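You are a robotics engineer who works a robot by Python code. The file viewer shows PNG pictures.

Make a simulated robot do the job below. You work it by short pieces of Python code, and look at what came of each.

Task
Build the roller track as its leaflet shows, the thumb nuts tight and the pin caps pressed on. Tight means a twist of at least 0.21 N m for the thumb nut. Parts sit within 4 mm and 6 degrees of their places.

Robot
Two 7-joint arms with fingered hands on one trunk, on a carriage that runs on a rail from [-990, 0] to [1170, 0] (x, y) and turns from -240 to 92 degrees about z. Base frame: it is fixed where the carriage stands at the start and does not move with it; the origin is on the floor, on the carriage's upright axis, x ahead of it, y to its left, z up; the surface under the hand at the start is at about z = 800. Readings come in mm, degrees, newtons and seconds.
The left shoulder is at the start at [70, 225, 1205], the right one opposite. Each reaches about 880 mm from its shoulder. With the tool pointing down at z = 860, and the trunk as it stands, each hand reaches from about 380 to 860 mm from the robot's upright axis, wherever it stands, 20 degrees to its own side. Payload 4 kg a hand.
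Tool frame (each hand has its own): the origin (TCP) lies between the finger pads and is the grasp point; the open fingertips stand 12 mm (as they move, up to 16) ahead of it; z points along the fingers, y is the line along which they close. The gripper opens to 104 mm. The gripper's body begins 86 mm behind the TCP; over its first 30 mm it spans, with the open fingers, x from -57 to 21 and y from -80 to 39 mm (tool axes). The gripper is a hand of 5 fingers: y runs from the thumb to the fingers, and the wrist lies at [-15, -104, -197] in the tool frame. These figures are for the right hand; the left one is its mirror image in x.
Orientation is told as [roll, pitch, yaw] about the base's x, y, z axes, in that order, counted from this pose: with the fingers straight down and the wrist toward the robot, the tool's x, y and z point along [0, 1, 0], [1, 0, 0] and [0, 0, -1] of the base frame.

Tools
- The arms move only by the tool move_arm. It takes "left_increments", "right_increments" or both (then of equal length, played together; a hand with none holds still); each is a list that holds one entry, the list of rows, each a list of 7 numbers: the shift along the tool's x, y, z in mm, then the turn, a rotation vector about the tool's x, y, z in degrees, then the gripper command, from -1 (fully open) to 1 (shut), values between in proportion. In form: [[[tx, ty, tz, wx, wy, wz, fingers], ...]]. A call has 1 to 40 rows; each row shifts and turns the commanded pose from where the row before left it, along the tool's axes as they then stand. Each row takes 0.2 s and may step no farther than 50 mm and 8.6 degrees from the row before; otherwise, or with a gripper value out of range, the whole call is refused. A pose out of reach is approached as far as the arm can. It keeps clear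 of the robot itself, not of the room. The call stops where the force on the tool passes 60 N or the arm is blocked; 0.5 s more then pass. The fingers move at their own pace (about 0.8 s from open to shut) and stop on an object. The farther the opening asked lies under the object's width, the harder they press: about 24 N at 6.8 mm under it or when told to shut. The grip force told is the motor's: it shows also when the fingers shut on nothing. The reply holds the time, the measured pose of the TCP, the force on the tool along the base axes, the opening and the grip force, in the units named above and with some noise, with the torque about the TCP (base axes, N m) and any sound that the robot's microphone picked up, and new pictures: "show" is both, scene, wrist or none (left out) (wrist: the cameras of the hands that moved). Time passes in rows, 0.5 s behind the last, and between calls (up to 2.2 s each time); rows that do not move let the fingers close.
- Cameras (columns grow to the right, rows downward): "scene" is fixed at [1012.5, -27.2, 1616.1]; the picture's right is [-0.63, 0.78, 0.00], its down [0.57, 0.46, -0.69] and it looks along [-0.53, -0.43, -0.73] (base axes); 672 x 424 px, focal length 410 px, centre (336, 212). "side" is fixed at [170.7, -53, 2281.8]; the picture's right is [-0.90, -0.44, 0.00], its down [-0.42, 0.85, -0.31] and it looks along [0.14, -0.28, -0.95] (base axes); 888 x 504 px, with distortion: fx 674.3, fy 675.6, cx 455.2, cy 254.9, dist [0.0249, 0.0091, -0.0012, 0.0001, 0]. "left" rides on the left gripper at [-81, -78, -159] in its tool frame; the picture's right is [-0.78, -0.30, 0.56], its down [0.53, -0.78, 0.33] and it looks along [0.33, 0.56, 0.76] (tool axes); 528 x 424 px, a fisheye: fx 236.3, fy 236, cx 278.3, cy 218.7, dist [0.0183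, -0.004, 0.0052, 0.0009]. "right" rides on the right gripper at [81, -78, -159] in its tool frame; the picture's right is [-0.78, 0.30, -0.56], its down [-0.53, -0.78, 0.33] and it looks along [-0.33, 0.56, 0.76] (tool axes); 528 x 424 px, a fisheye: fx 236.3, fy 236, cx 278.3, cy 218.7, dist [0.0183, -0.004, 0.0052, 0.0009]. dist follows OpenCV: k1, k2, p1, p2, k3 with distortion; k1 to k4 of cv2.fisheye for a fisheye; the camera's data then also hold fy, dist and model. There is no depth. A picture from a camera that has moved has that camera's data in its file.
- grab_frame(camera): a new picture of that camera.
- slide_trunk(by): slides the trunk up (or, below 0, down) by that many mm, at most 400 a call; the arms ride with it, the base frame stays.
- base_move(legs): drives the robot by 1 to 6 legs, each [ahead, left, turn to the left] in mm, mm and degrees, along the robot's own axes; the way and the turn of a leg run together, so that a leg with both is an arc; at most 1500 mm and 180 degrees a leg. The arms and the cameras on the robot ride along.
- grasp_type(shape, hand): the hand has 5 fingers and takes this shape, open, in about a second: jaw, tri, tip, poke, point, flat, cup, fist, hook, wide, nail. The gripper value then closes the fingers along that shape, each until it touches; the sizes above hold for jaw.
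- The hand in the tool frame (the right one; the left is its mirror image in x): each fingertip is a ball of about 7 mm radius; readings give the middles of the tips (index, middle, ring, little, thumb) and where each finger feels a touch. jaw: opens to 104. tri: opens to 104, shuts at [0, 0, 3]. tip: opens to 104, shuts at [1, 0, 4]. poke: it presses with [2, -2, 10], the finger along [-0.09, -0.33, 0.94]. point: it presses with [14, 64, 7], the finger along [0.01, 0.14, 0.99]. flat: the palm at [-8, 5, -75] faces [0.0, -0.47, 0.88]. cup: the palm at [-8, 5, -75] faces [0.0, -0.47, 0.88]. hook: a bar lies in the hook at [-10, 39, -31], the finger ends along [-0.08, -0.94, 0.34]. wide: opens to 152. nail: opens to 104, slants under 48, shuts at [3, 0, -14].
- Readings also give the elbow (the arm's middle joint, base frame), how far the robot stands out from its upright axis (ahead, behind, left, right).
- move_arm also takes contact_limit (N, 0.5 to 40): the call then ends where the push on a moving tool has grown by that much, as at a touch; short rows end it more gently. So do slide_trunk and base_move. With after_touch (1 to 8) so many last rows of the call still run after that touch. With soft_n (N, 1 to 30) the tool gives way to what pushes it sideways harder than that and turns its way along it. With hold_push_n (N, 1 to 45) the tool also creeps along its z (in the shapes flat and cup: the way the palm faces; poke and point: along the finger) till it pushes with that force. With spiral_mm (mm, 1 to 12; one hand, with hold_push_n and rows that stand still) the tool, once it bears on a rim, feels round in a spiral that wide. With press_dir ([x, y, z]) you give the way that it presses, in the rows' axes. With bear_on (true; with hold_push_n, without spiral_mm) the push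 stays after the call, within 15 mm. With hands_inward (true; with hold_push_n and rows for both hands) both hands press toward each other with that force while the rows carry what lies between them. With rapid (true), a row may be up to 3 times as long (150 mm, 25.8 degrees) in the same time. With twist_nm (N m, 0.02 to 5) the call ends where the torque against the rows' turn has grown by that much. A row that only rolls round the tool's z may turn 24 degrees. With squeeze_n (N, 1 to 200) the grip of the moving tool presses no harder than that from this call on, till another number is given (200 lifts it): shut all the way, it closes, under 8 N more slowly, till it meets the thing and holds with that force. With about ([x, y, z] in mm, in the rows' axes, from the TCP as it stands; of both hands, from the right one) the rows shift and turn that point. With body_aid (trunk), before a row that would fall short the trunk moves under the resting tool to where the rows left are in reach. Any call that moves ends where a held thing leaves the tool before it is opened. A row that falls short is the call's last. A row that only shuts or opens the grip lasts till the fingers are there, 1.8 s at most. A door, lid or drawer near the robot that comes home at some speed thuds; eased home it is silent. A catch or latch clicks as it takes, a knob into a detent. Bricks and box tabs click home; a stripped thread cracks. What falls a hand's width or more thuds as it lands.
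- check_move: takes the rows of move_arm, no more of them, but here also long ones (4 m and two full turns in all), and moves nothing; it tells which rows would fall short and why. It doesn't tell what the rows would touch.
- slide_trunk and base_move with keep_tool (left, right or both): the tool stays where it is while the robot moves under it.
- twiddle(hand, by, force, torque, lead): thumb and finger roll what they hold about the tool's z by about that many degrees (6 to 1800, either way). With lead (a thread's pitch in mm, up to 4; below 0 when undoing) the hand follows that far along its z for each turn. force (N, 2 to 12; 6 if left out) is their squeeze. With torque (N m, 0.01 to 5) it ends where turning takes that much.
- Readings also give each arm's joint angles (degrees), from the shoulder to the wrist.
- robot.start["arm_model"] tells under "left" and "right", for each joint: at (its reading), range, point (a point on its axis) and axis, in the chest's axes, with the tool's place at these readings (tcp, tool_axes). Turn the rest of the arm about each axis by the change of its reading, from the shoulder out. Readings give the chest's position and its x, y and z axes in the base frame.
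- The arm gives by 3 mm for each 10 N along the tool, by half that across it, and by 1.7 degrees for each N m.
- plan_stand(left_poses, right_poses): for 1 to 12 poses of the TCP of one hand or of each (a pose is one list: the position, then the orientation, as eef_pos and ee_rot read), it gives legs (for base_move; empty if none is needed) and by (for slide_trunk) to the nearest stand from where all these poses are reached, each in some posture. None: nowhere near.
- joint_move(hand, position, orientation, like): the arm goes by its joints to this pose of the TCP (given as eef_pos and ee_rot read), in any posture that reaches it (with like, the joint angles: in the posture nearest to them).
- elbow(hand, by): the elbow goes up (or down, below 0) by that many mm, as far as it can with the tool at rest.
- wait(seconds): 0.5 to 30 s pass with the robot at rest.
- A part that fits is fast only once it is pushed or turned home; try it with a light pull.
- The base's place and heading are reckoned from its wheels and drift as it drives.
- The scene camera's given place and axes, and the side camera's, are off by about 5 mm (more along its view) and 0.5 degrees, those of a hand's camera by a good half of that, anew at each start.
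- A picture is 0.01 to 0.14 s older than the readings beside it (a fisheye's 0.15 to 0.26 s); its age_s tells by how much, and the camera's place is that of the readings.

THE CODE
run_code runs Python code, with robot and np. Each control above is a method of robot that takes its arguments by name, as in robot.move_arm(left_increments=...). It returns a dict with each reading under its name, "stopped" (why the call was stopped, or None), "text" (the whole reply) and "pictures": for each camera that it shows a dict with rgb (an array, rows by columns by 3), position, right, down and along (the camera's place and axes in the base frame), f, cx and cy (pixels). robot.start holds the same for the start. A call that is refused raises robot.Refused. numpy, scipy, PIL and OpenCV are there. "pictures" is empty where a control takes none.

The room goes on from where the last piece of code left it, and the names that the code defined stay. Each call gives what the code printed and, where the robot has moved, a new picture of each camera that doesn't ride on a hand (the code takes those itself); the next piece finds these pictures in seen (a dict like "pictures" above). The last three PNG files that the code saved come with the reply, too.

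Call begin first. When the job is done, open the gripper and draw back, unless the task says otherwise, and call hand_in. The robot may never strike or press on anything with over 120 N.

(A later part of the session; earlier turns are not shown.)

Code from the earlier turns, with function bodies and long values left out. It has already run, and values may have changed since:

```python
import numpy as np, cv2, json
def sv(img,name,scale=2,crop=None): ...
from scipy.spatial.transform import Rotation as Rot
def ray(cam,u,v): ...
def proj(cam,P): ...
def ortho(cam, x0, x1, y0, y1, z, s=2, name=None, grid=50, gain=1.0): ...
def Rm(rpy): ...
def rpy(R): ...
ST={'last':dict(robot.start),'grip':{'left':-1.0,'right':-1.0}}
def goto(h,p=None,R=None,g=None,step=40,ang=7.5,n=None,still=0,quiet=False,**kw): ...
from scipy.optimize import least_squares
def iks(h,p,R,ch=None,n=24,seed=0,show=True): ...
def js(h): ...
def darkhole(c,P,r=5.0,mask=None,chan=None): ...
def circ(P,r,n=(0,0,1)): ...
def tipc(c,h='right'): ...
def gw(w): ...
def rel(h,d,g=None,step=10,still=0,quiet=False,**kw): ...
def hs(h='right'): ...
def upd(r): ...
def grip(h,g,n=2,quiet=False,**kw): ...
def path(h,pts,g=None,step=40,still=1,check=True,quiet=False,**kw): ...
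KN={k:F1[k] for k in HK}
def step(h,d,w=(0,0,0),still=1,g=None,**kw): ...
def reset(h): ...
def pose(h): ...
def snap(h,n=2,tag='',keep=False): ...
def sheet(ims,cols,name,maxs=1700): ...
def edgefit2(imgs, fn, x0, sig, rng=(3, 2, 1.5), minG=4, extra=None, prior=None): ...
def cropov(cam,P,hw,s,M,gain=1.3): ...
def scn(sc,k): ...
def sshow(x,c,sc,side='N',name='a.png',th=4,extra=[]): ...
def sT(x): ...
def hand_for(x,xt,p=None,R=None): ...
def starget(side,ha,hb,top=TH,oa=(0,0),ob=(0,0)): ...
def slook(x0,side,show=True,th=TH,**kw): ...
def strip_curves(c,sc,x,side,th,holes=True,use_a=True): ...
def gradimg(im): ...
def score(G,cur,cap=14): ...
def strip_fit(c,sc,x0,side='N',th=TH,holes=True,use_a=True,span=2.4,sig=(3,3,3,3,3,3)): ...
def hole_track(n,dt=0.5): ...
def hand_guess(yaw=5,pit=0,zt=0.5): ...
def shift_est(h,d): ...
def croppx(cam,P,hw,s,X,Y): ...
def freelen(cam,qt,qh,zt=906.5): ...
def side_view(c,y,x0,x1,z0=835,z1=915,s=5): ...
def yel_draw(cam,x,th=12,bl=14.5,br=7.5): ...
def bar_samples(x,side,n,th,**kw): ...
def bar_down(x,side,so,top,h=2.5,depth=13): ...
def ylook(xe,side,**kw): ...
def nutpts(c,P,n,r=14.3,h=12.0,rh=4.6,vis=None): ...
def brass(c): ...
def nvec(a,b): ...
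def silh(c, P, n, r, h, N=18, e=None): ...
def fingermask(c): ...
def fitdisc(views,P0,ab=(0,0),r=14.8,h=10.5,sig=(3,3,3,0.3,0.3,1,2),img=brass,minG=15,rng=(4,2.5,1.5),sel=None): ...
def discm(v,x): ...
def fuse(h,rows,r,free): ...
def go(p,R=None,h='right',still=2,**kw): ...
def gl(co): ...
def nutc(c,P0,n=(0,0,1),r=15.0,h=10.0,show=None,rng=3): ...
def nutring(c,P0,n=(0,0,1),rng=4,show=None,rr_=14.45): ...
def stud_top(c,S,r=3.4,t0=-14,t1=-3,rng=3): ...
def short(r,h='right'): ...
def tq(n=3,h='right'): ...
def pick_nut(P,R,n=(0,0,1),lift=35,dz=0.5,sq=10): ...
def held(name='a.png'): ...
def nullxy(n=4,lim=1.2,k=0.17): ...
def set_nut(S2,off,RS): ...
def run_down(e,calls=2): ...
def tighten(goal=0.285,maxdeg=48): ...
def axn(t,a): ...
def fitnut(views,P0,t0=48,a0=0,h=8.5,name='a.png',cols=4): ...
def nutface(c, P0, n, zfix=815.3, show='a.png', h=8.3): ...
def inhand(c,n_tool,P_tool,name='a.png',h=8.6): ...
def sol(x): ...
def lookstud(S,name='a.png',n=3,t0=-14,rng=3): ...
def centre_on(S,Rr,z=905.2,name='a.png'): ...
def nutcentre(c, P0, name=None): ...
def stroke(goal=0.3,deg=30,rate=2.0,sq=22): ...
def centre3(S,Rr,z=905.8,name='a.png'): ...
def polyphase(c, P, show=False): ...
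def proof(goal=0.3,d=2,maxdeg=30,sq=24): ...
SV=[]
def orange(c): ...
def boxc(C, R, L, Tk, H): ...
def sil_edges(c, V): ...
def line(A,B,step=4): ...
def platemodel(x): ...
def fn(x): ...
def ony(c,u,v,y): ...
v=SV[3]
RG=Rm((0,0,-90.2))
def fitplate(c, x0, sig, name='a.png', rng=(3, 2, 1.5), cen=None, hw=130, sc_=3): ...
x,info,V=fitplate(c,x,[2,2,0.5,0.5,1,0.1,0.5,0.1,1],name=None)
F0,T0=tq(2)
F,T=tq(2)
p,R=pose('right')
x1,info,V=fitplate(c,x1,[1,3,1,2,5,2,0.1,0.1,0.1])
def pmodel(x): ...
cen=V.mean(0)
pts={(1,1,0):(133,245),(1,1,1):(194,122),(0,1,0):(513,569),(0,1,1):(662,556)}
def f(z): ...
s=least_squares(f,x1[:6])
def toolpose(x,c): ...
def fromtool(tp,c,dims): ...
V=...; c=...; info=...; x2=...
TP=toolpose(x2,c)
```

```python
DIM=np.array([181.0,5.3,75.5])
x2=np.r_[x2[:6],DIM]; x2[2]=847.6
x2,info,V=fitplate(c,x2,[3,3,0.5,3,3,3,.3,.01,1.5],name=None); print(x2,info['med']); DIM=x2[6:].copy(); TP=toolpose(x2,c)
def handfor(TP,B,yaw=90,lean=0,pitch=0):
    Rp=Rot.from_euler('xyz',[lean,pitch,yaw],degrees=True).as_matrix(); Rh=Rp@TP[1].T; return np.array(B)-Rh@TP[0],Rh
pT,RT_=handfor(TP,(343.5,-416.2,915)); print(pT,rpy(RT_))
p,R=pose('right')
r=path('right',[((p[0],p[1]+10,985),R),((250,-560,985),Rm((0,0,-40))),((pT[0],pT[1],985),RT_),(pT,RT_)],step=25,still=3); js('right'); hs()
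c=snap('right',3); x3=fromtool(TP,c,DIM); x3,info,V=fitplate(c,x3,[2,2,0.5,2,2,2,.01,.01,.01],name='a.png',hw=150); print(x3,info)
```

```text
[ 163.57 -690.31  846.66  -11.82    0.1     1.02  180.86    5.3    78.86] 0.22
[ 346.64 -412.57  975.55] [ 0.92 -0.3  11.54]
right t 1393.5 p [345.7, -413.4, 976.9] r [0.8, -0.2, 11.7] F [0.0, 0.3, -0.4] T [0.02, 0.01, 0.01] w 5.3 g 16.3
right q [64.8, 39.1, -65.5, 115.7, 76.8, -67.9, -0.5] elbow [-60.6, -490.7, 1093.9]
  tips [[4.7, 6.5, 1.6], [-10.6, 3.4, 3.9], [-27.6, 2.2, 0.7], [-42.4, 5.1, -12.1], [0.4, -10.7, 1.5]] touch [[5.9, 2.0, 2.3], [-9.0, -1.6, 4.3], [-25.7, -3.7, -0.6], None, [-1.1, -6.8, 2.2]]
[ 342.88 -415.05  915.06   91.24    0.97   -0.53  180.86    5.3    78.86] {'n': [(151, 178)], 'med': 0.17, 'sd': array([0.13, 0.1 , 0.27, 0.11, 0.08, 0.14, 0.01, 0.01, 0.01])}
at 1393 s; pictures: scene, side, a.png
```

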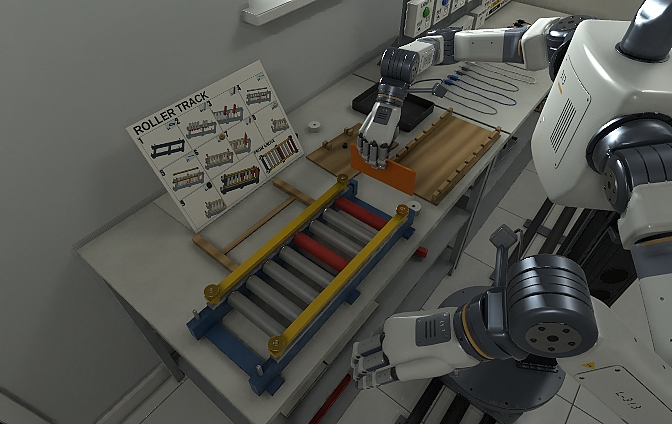

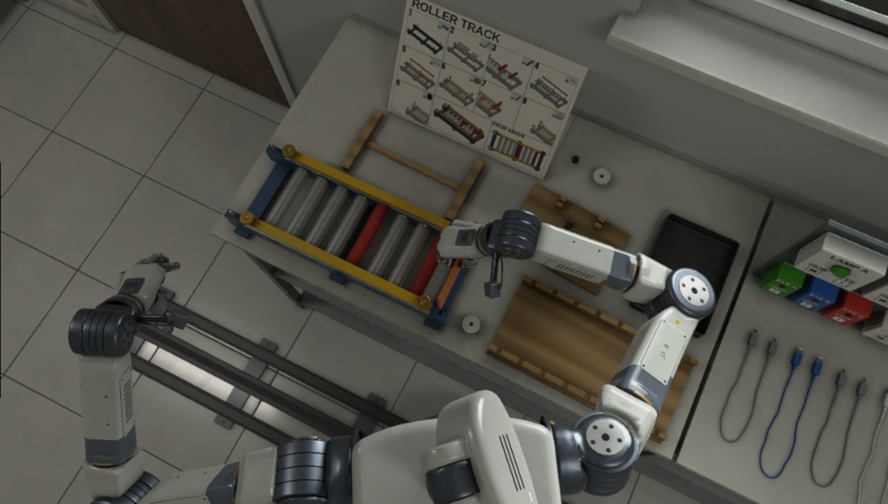

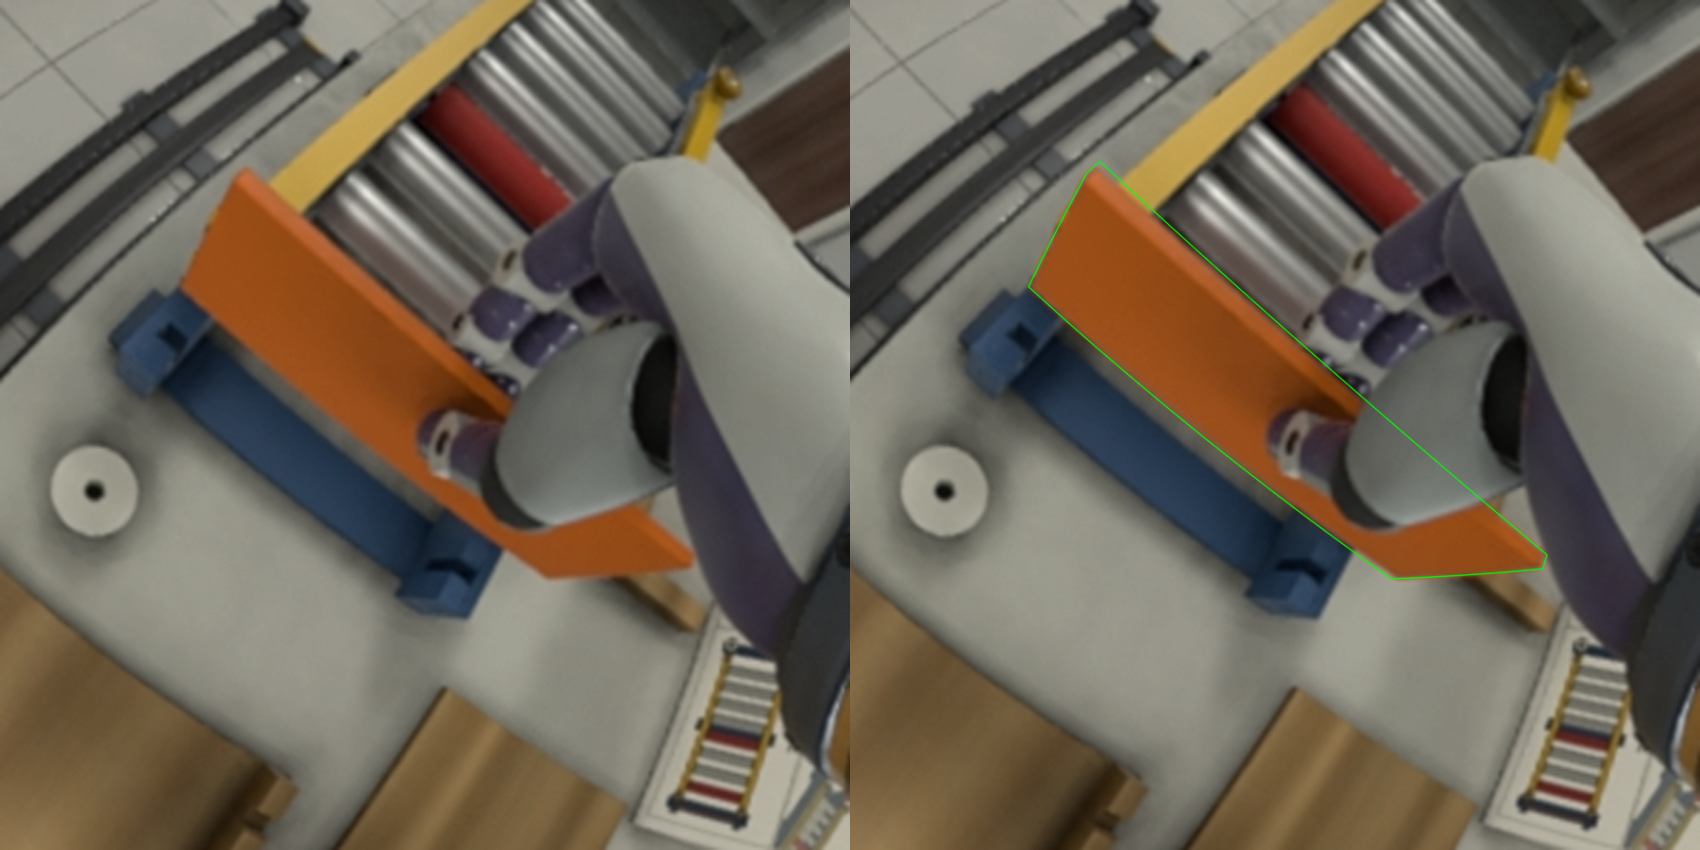

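```python
TP=toolpose(x3,c); pT,RT_=handfor(TP,(343.5,-416.2,870)); go(pT,RT_,step=12,still=3)
def fitplate2(c,x0,sig,rng=(2.5,1.5,1.2)):
    V0=pmodel(x0); E=sil_edges(c,V0); NN=[max(3,int(np.linalg.norm(V0[a]-V0[b])/3)) for a,b in E]
    def fn(x): V=pmodel(x); return [(0,proj(c,V[a]+(V[b]-V[a])*np.linspace(0.06,0.94,n)[:,None])) for (a,b),n in zip(E,NN)]
    x,info=edgefit2([c['rgb']],fn,x0,sig,rng=rng,minG=12); return x,info,pmodel(x),E
def lookplate(TP,name='a.png',free=False):
    c=snap('right',3); x=fromtool(TP,c,DIM); x,info,V=fitplate(c,x,[2,2,0.5,2,2,2,.01,.01,.01],name=None)
    x,info,V,E=fitplate2(c,x,[2,2,0.5,2,2,2,.01,.01,.01] if not free else [2,2,0.7,2,2,2,1,.3,3]); print(x,info['n'],info['med'])
    M=[np.linspace(V[a],V[b],30) for a,b in E]
    for y0,y1 in((-508.5,-496.2),(-324,-336.2)):
        M.append(np.array([[340,y1,857.5],[340,y0,857.5],[347.6,y0,857.5],[347.6,y1,857.5]]))
    ims=[cropov(c,[344,y,862],26,10,m,gain=1.9) for y in(-326,-506) for m in([],M)]
    ims+=[ortho(c,322,366,y-22,y+22,857.5,11.8,None,5,2.2) for y in(-326,-506)]
    sheet([ims[i] for i in(0,1,4,2,3,5)],3,name); return c,x
c,x3=lookplate(TP,free=True)
```

```text
[ 347.02 -417.17  870.34   89.42   -2.2     0.51  181.48    5.96   76.05] [(146, 178)] 0.08
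at 1395 s; pictures: scene, side, a.png
```

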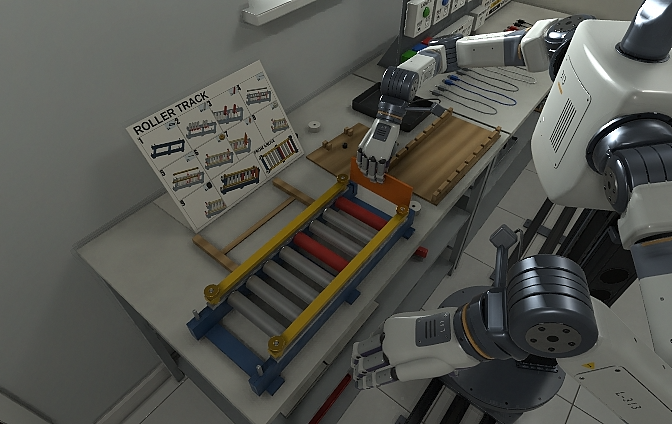

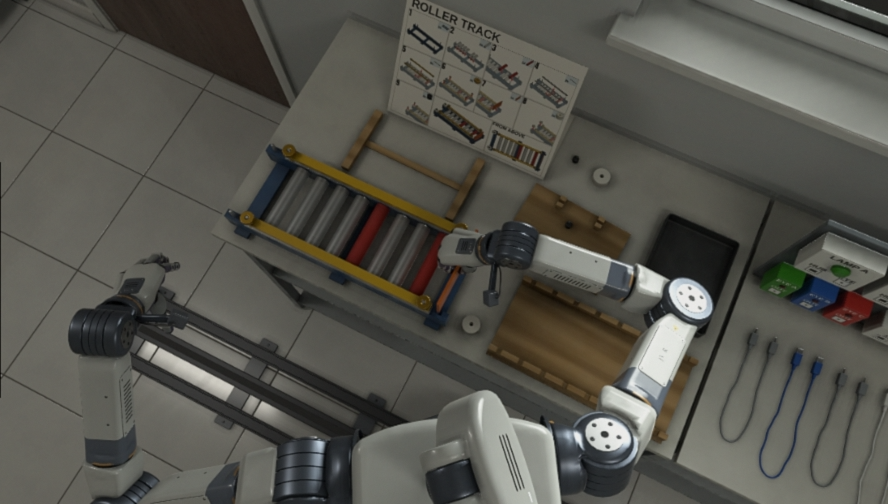

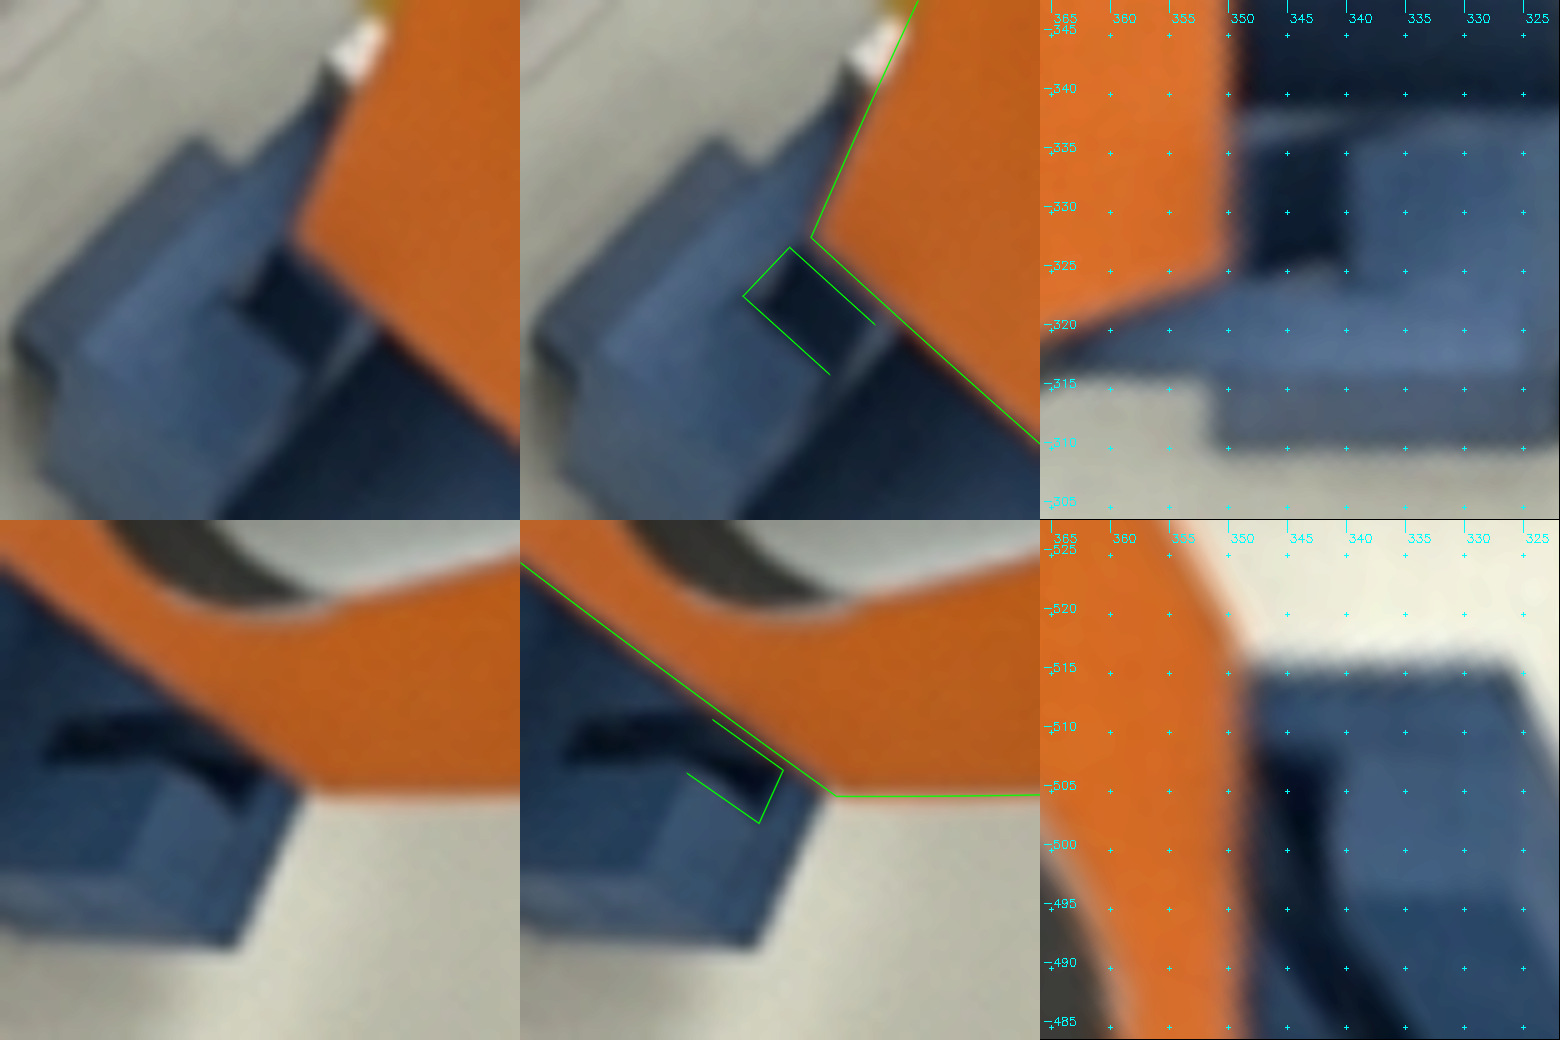

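```python
DIM=x3[6:].copy(); TP=toolpose(x3,c); SL=np.array([344.2,-416.0]); 
for z in (863,860.5,860.5):
    pT,RT_=handfor(TP,(*SL,z),yaw=90.3); go(pT,RT_,step=12,still=2)
    c,x3=lookplate(TP); TP=toolpose(x3,c)
    if z<861 and np.abs(x3[:2]-SL).max()<0.6 and abs(x3[3]-90.3)<0.5: break
pT,RT_=handfor(TP,(*SL,860.5),yaw=90.3); goto('right',pT,RT_,still=1,quiet=True)
r=rel('right',(0,0,-9),step=1.5,contact_limit=2.5); hs()
c,x3=lookplate(TP,'b.png'); print(tq(2))
```

```text
[ 343.91 -415.81  862.99   90.24   -0.08    0.16  181.48    5.96   76.05] [(152, 176)] 0.1
[ 343.95 -416.17  860.53   90.28   -0.04    0.1   181.48    5.96   76.05] [(152, 176)] 0.08
right t 1398.5 p [346.7, -413.4, 912.5] r [1.4, 0.9, 11.4] F [-0.5, -1.0, -1.0] T [-0.02, 0.0, 0.0] w 3.9 g 16.1
  tips [[6.3, 6.9, 1.8], [-10.6, 3.4, 3.9], [-27.4, 1.0, -0.5], [-42.4, 5.1, -12.1], [0.3, -11.0, 3.2]] touch [[6.1, 1.9, 1.7], [-8.9, -1.2, 3.8], [-25.7, -5.1, -1.0], None, [0.8, -6.1, 2.2]]
[ 344.93 -415.18  851.2    89.79   -0.65   -0.26  181.48    5.96   76.05] [(153, 176)] 0.11
(array([ 0.13, -0.11, -1.15]), array([-0.01,  0.01, -0.02]))
at 1399 s; pictures: scene, side, a.png, b.png
```

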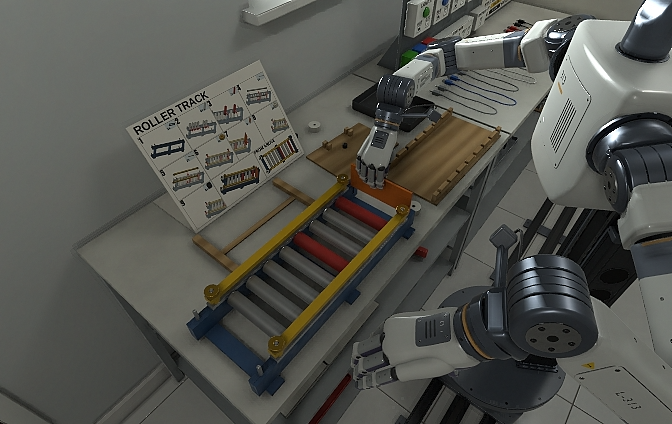

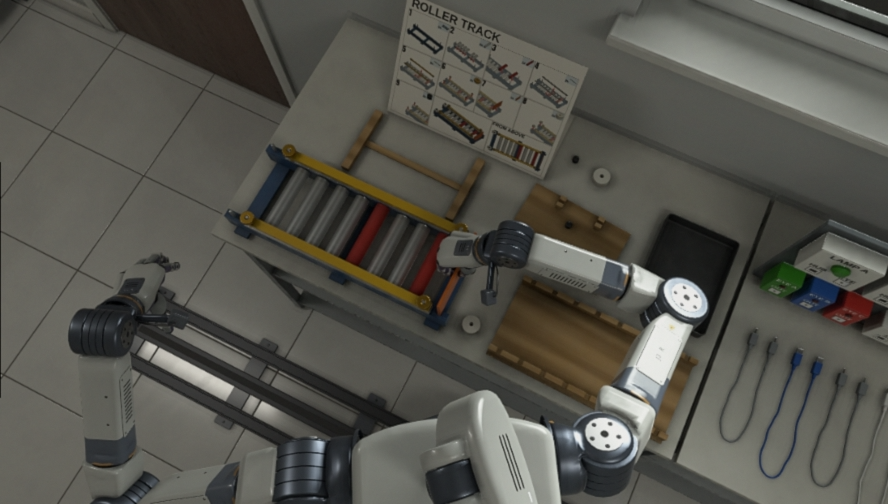

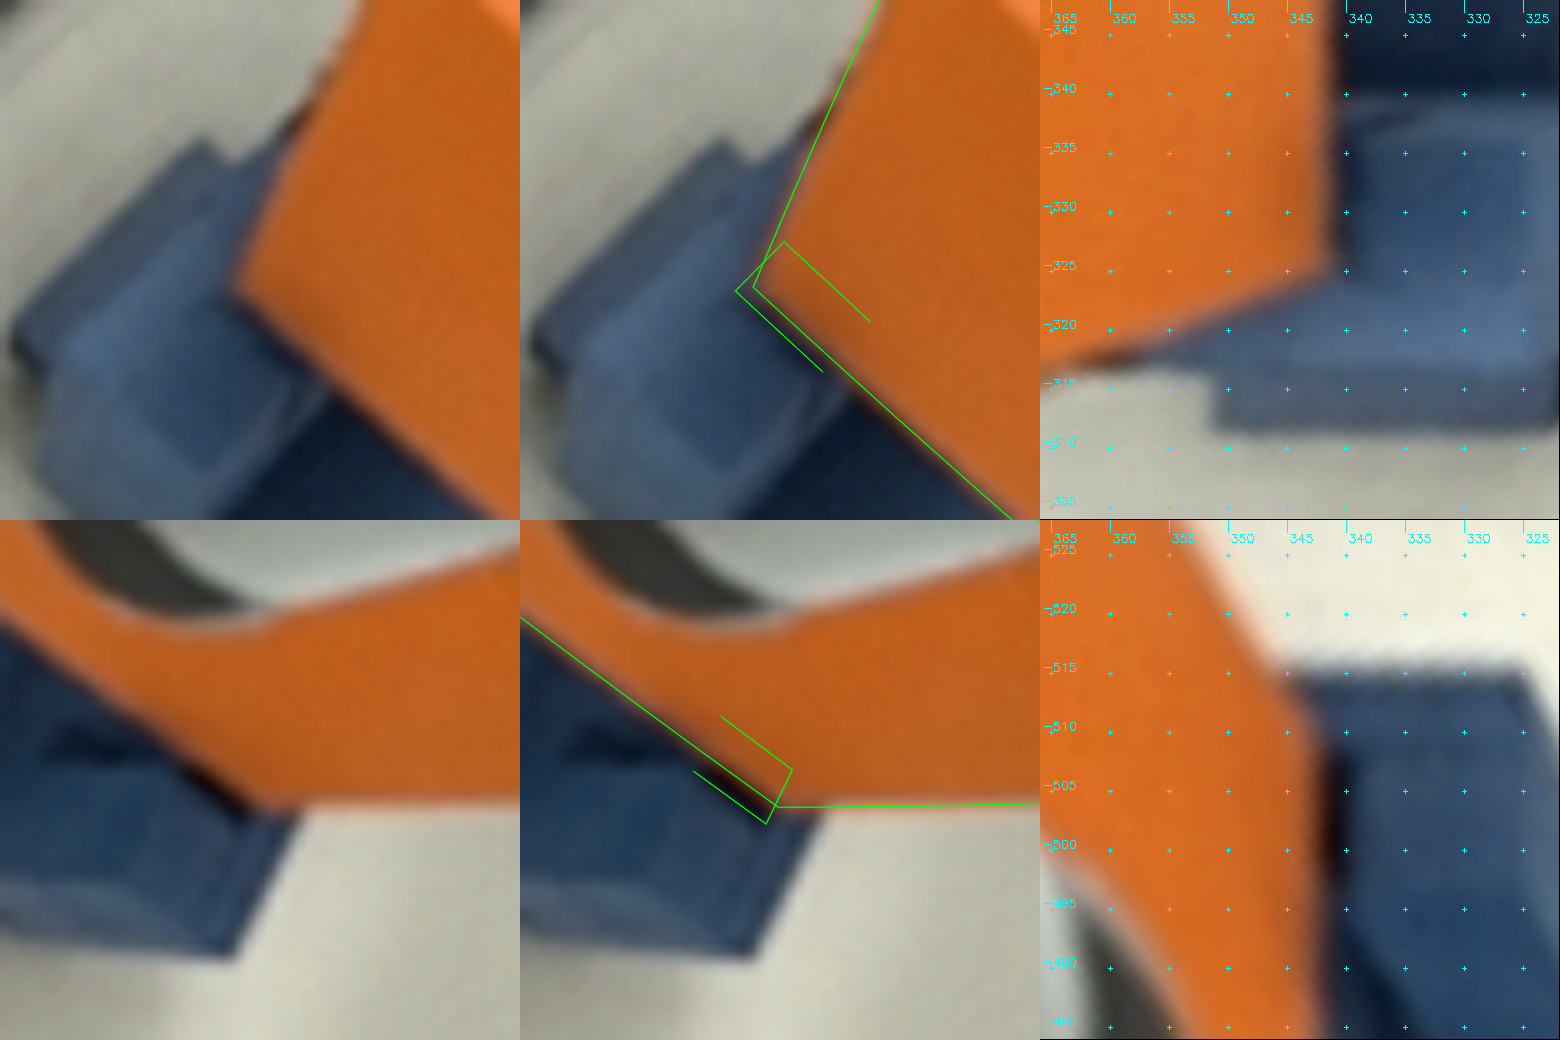

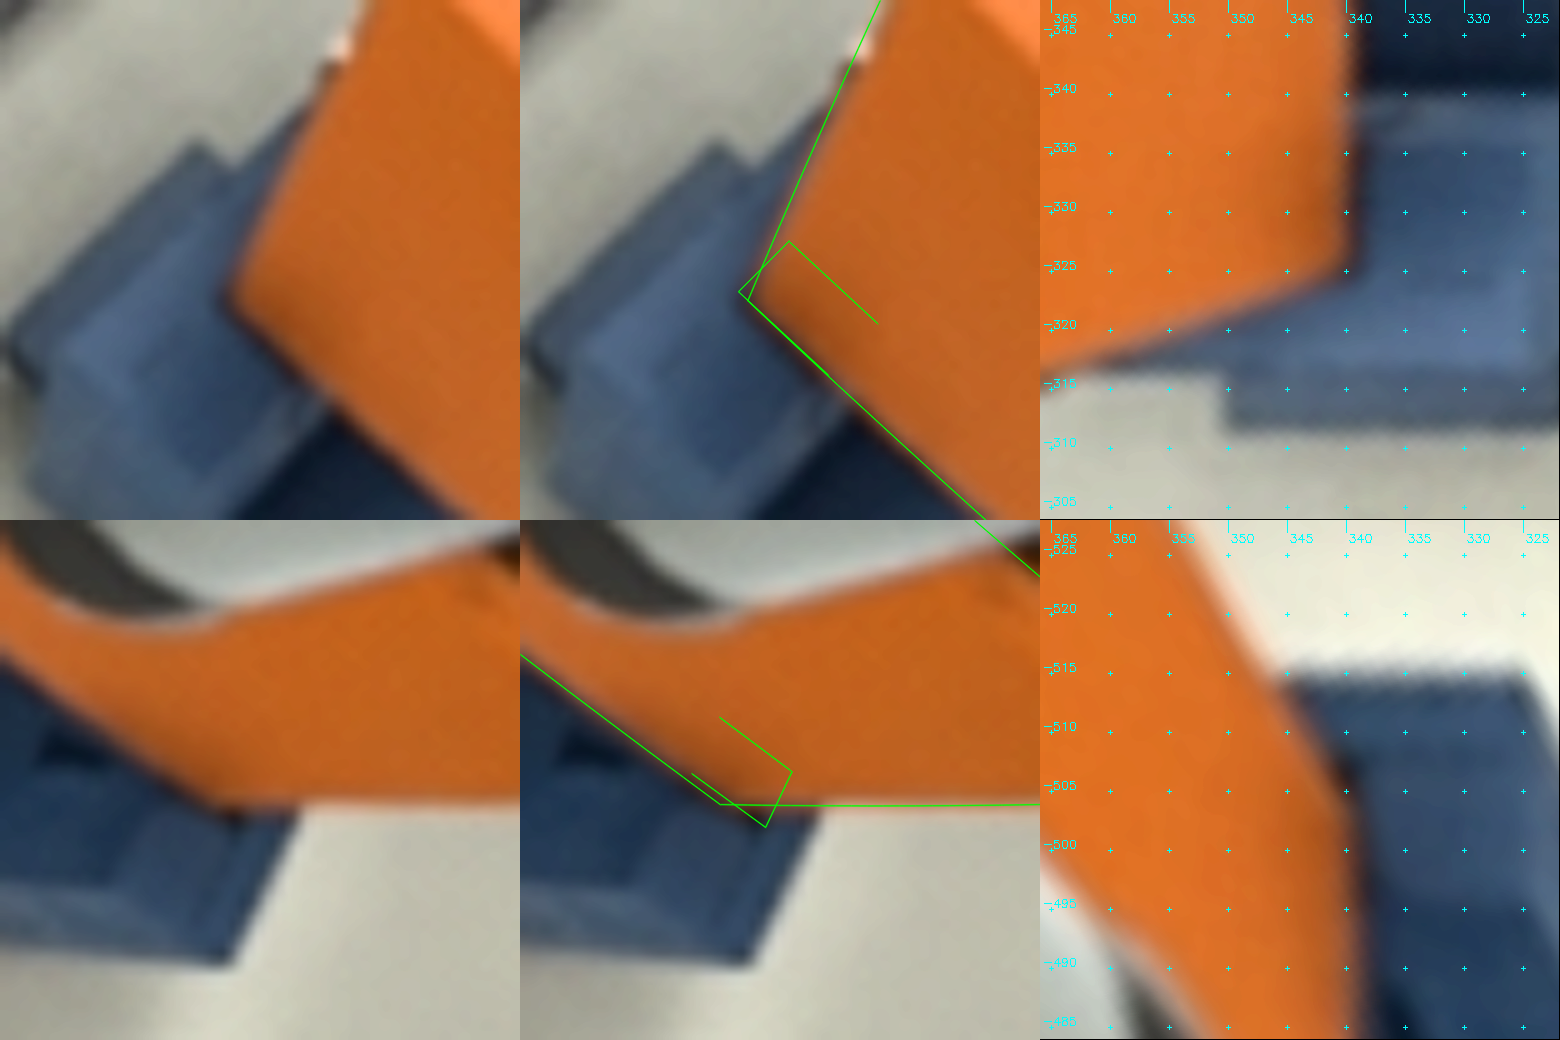

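```python
z0=pose('right')[0][2]
r=rel('right',(0,0,-32),step=2,contact_limit=4); hs(); print('bottom at',851.2+pose('right')[0][2]-z0); print(tq(2))
c=snap('right',3); sv(c['rgb'],'a.png',2)
```

```text
right t 1403.2 p [345.1, -413.4, 887.0] r [1.3, 0.8, 11.5] F [0.7, 0.2, 0.9] T [-0.02, -0.02, 0.0] w 4.3 g 15.9
  STOPPED: stopped in row 16 (right hand): the force on the tool changed by as much as was asked; the commanded pose now lies on the row's line, as far along as the tool got
  tips [[6.3, 6.9, 1.8], [-10.6, 3.4, 3.9], [-27.8, 0.8, -0.7], [-42.4, 5.1, -12.1], [1.1, -9.7, 1.9]] touch [[6.5, 1.1, 2.0], [-9.4, -1.5, 4.3], [-26.5, -5.2, 0.0], None, [-0.1, -5.6, 2.1]]
bottom at 825.1708097007282
(array([0.33, 0.14, 0.93]), array([-0.01, -0.03,  0.  ]))
at 1404 s; pictures: scene, side, a.png
```

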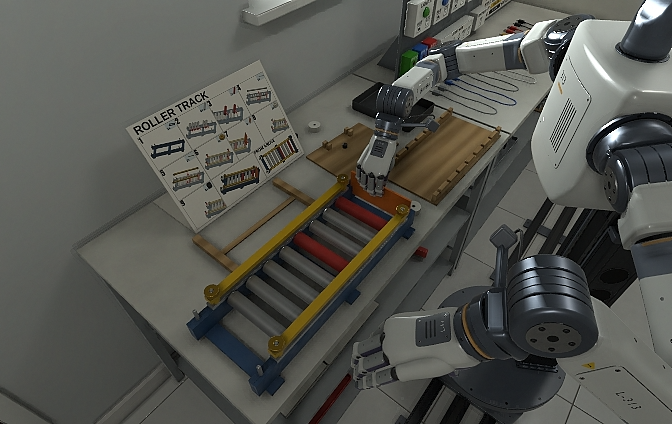

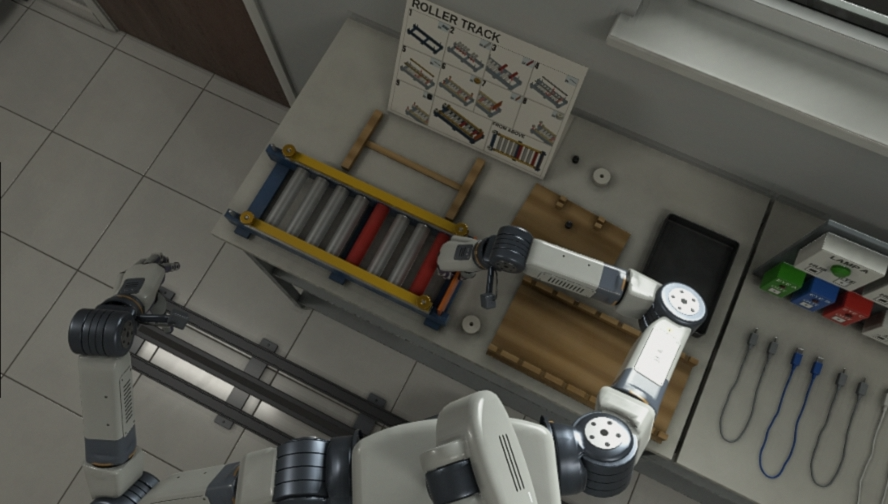

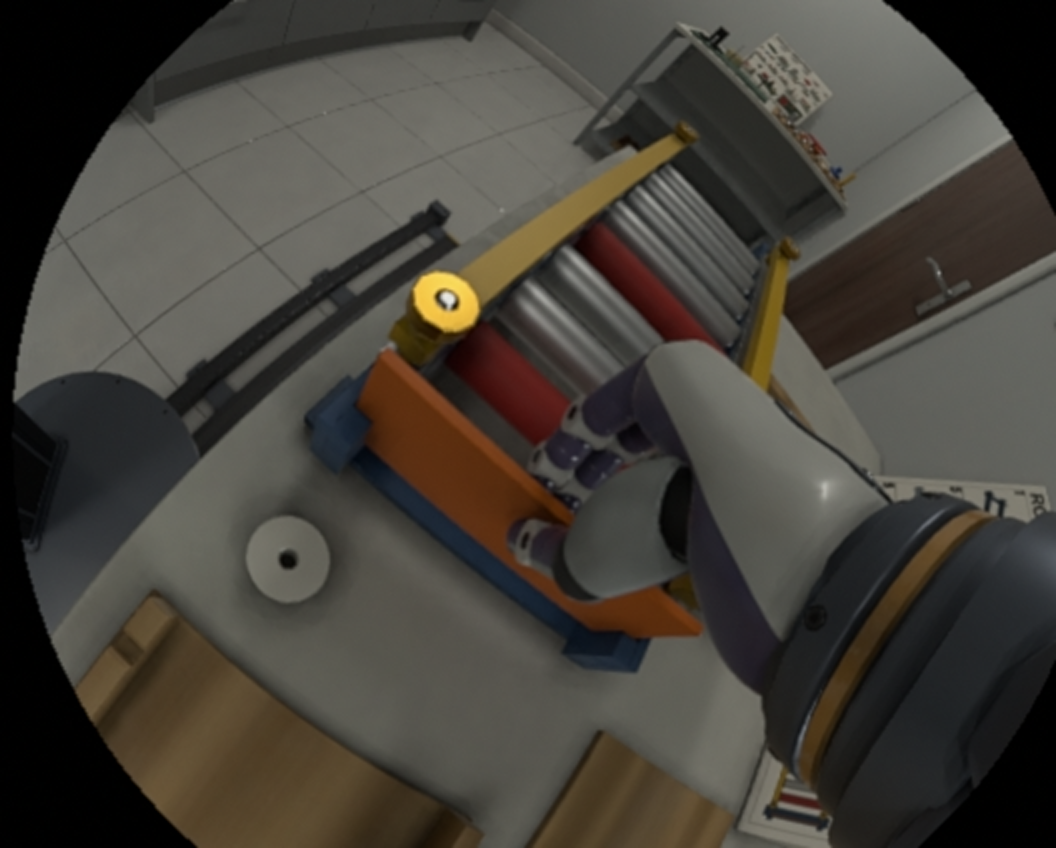

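```python
z0=pose('right')[0][2]
r=rel('right',(0,0,-6),step=1,contact_limit=8); print('went',pose('right')[0][2]-z0)
r=grip('right',gw(34),3); hs(); reset('right')
r=rel('right',(0,0,50),step=8,still=2,contact_limit=5)
VP=[]
for p,rot in [((330,-440,960),(0,0,0)),((290,-470,930),(0,0,0))]:
    r=path('right',[(p,rot)],step=30,still=3,quiet=True,g=-1); VP.append(snap('right',3))
ims=[]
for v in VP:
    x=np.r_[344.5,-416,825.3,90.2,0,0,DIM]; x,info,V,E=fitplate2(v,x,[2,2,3,2,3,2,.01,.01,.01],rng=(3,2,1.5)); print(x[:6],info['n'],info['med'],info['sd'][:6])
    ims.append(cropov(v,V.mean(0),140,3,[np.linspace(V[a],V[b],30) for a,b in E],gain=1.5))
sheet(ims,2,'a.png')
```

```text
right t 1406.1 p [346.3, -412.7, 886.4] r [1.3, 0.8, 11.5] F [-0.2, -1.0, 1.7] T [0.0, -0.03, 0.06] w 4.5 g 15.6
  STOPPED: stopped in row 6 (right hand): the force on the tool changed by as much as was asked; the commanded pose now lies on the row's line, as far along as the tool got
went -0.6000000000000227
right t 1407.7 p [345.9, -413.6, 884.9] r [1.3, 0.8, 11.4] F [1.0, -0.2, 0.6] T [-0.04, 0.0, -0.02] w 34.2 g 0.0
  tips [[5.4, 23.9, 4.0], [-10.7, 24.5, 4.9], [-27.9, 24.6, 0.3], [-43.2, 26.2, -12.0], [0.6, -25.5, 3.1]] touch None
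right t 1410.3 p [346.4, -413.5, 934.8] r [1.4, 0.8, 11.4] F [0.3, 0.1, -0.7] T [0.0, 0.0, -0.01] w 34.2 g 0.1
[ 346.2  -415.96  823.83   89.99   -0.34    0.4 ] [(148, 176)] 0.06 [0.21 0.23 0.66 0.17 0.09 0.43]
[ 346.57 -416.07  825.19   89.88   -0.34    0.27] [(155, 176)] 0.08 [0.13 0.15 0.25 0.19 0.07 0.29]
at 1414 s; pictures: scene, side, a.png
```

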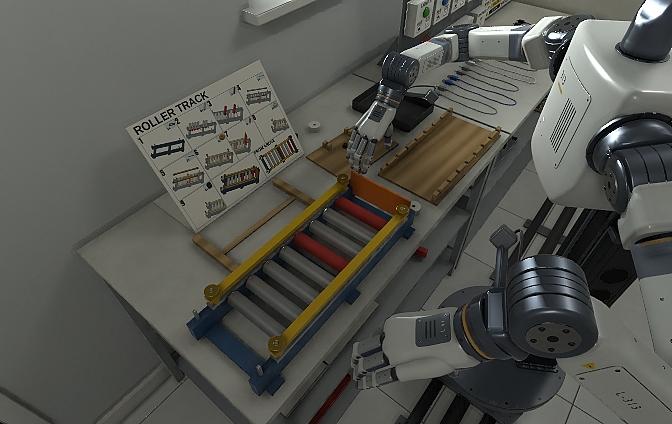

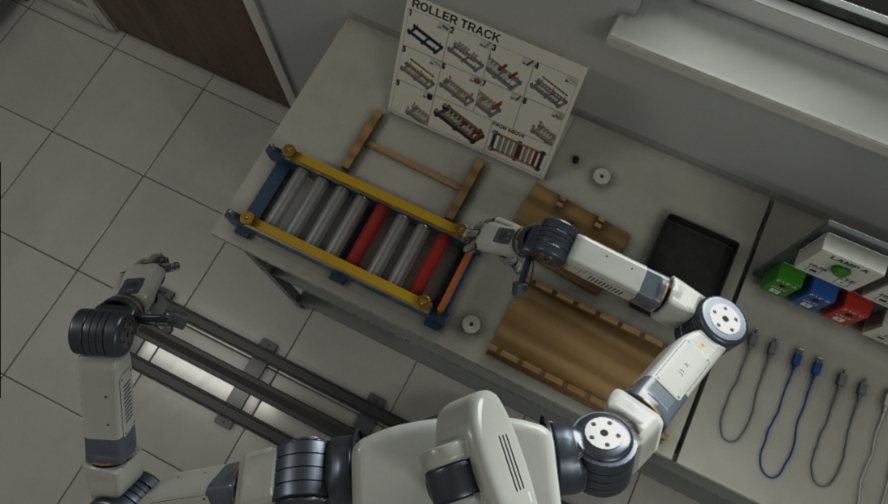

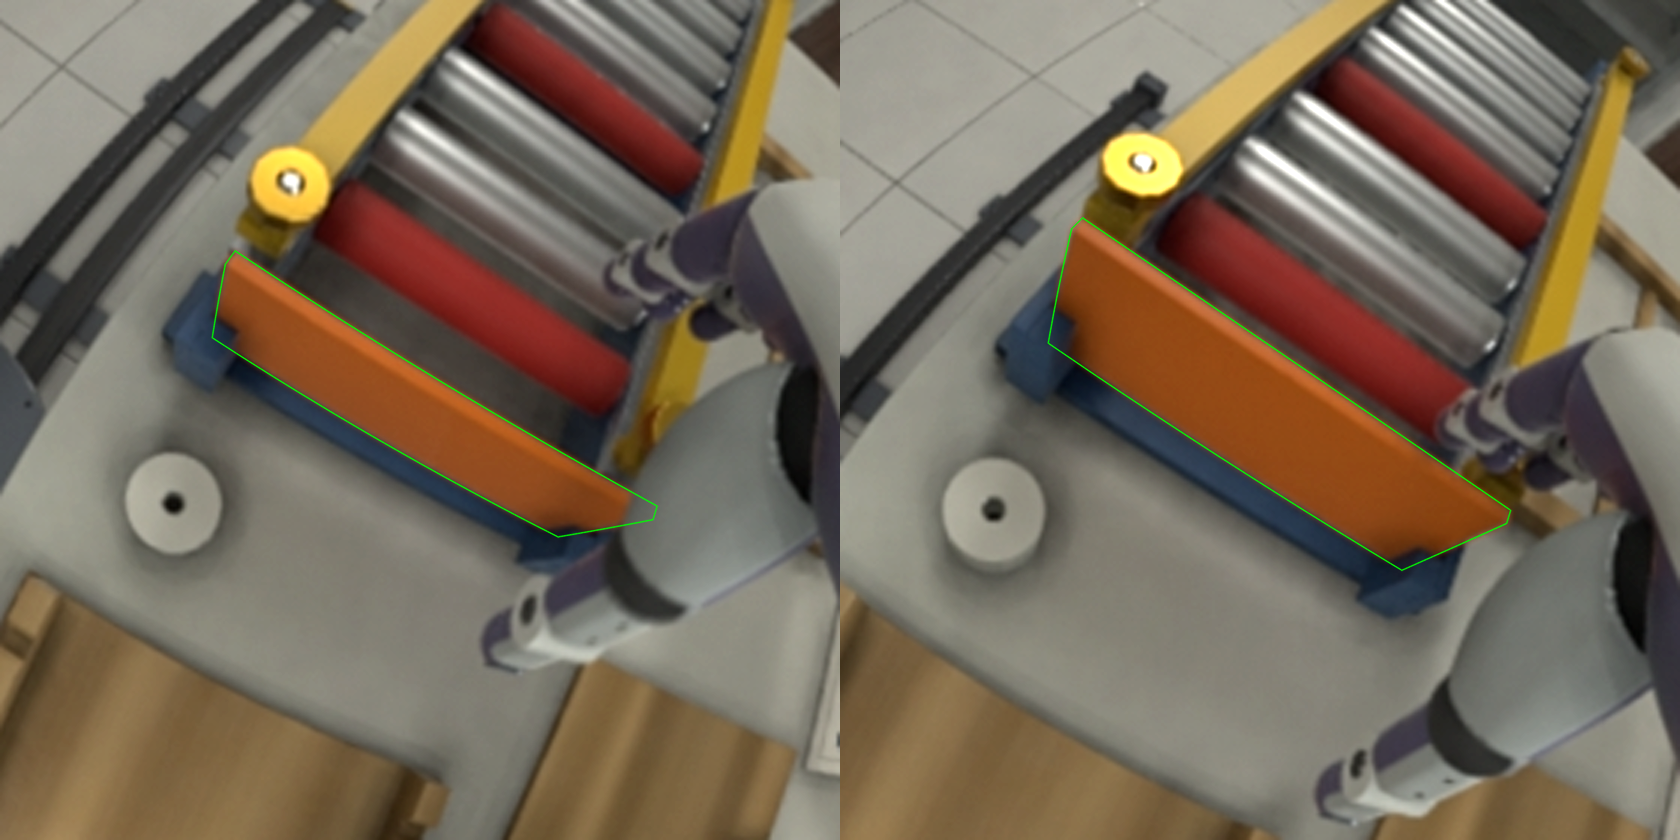

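```python
W1=KN['w1'].copy(); RW=Rm((0,0,-62))
iks('right',(W1[0],W1[1],815),RW,n=12)
r=path('right',[((265,-440,950),Rm((0,0,-20)))],step=30,still=0,quiet=True)
r=upd(robot.grasp_type(shape='tri',hand='right')); reset('right'); ST['grip']['right']=-1
r=path('right',[((W1[0],W1[1],940),RW)],g=gw(58),step=25,still=1); js('right')
if r is not None and ST['last']['right_elbow'][2]<1060:
    r=upd(robot.elbow(hand='right',by=float(1080-ST['last']['right_elbow'][2]))); reset('right'); js('right')
r=path('right',[((W1[0],W1[1],850),RW)],step=20,still=3,contact_limit=5); js('right'); hs()
c=snap('right',3); print(darkhole(c,W1,4.5))
M=[circ(W1,20),circ(W1,4.3),circ(W1-[0,0,17.7],20)]+tipc(c)
sheet([cropov(c,W1,55,7,[],gain=1.5),cropov(c,W1,55,7,M,gain=1.5)],2,'a.png'); sv(c['rgb'],'b.png',2)
```

```text
mg 13 [ -5.   9. -40. 131. -22. -93.  38.] elbow [ -60. -178.  865.]
  mg 13 [  39.   32.  -84.  131.    5. -100.   88.] elbow [ -62. -421.  973.]
  mg 10 [  82.   21. -126.  131. -154.   89.  -52.] elbow [  52. -502. 1148.]
right t 1419.8 p [275.1, -346.1, 941.0] r [-0.3, 0.1, -61.9] F [0.7, -0.5, 0.2] T [-0.01, 0.0, 0.0] w 58.3 g 0.0
right q [61.4, 28.4, -82.0, 141.5, 31.0, -115.0, 97.2] elbow [-7.1, -481.7, 1058.4]
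right q [64.5, 28.7, -84.4, 141.5, 33.0, -113.7, 99.7] elbow [-1.4, -489.4, 1073.8]
right t 1424.7 p [274.4, -346.7, 849.8] r [0.1, 0.2, -62.0] F [-0.3, 0.7, 0.7] T [0.04, 0.03, -0.01] w 58.4 g 0.1
right q [60.9, 31.4, -99.2, 135.1, 19.7, -101.4, 103.9] elbow [-23.1, -479.6, 1055.3]
  tips [[8.7, 36.1, 4.5], [-8.8, 35.4, 4.5], [-25.1, -7.1, -54.7], [-37.0, -7.9, -61.4], [-0.5, -37.5, 2.8]] touch None
(array([ 275.78, -345.23,  817.67]), np.float32(4.69443))
at 1425 s; pictures: scene, side, a.png, b.png
```

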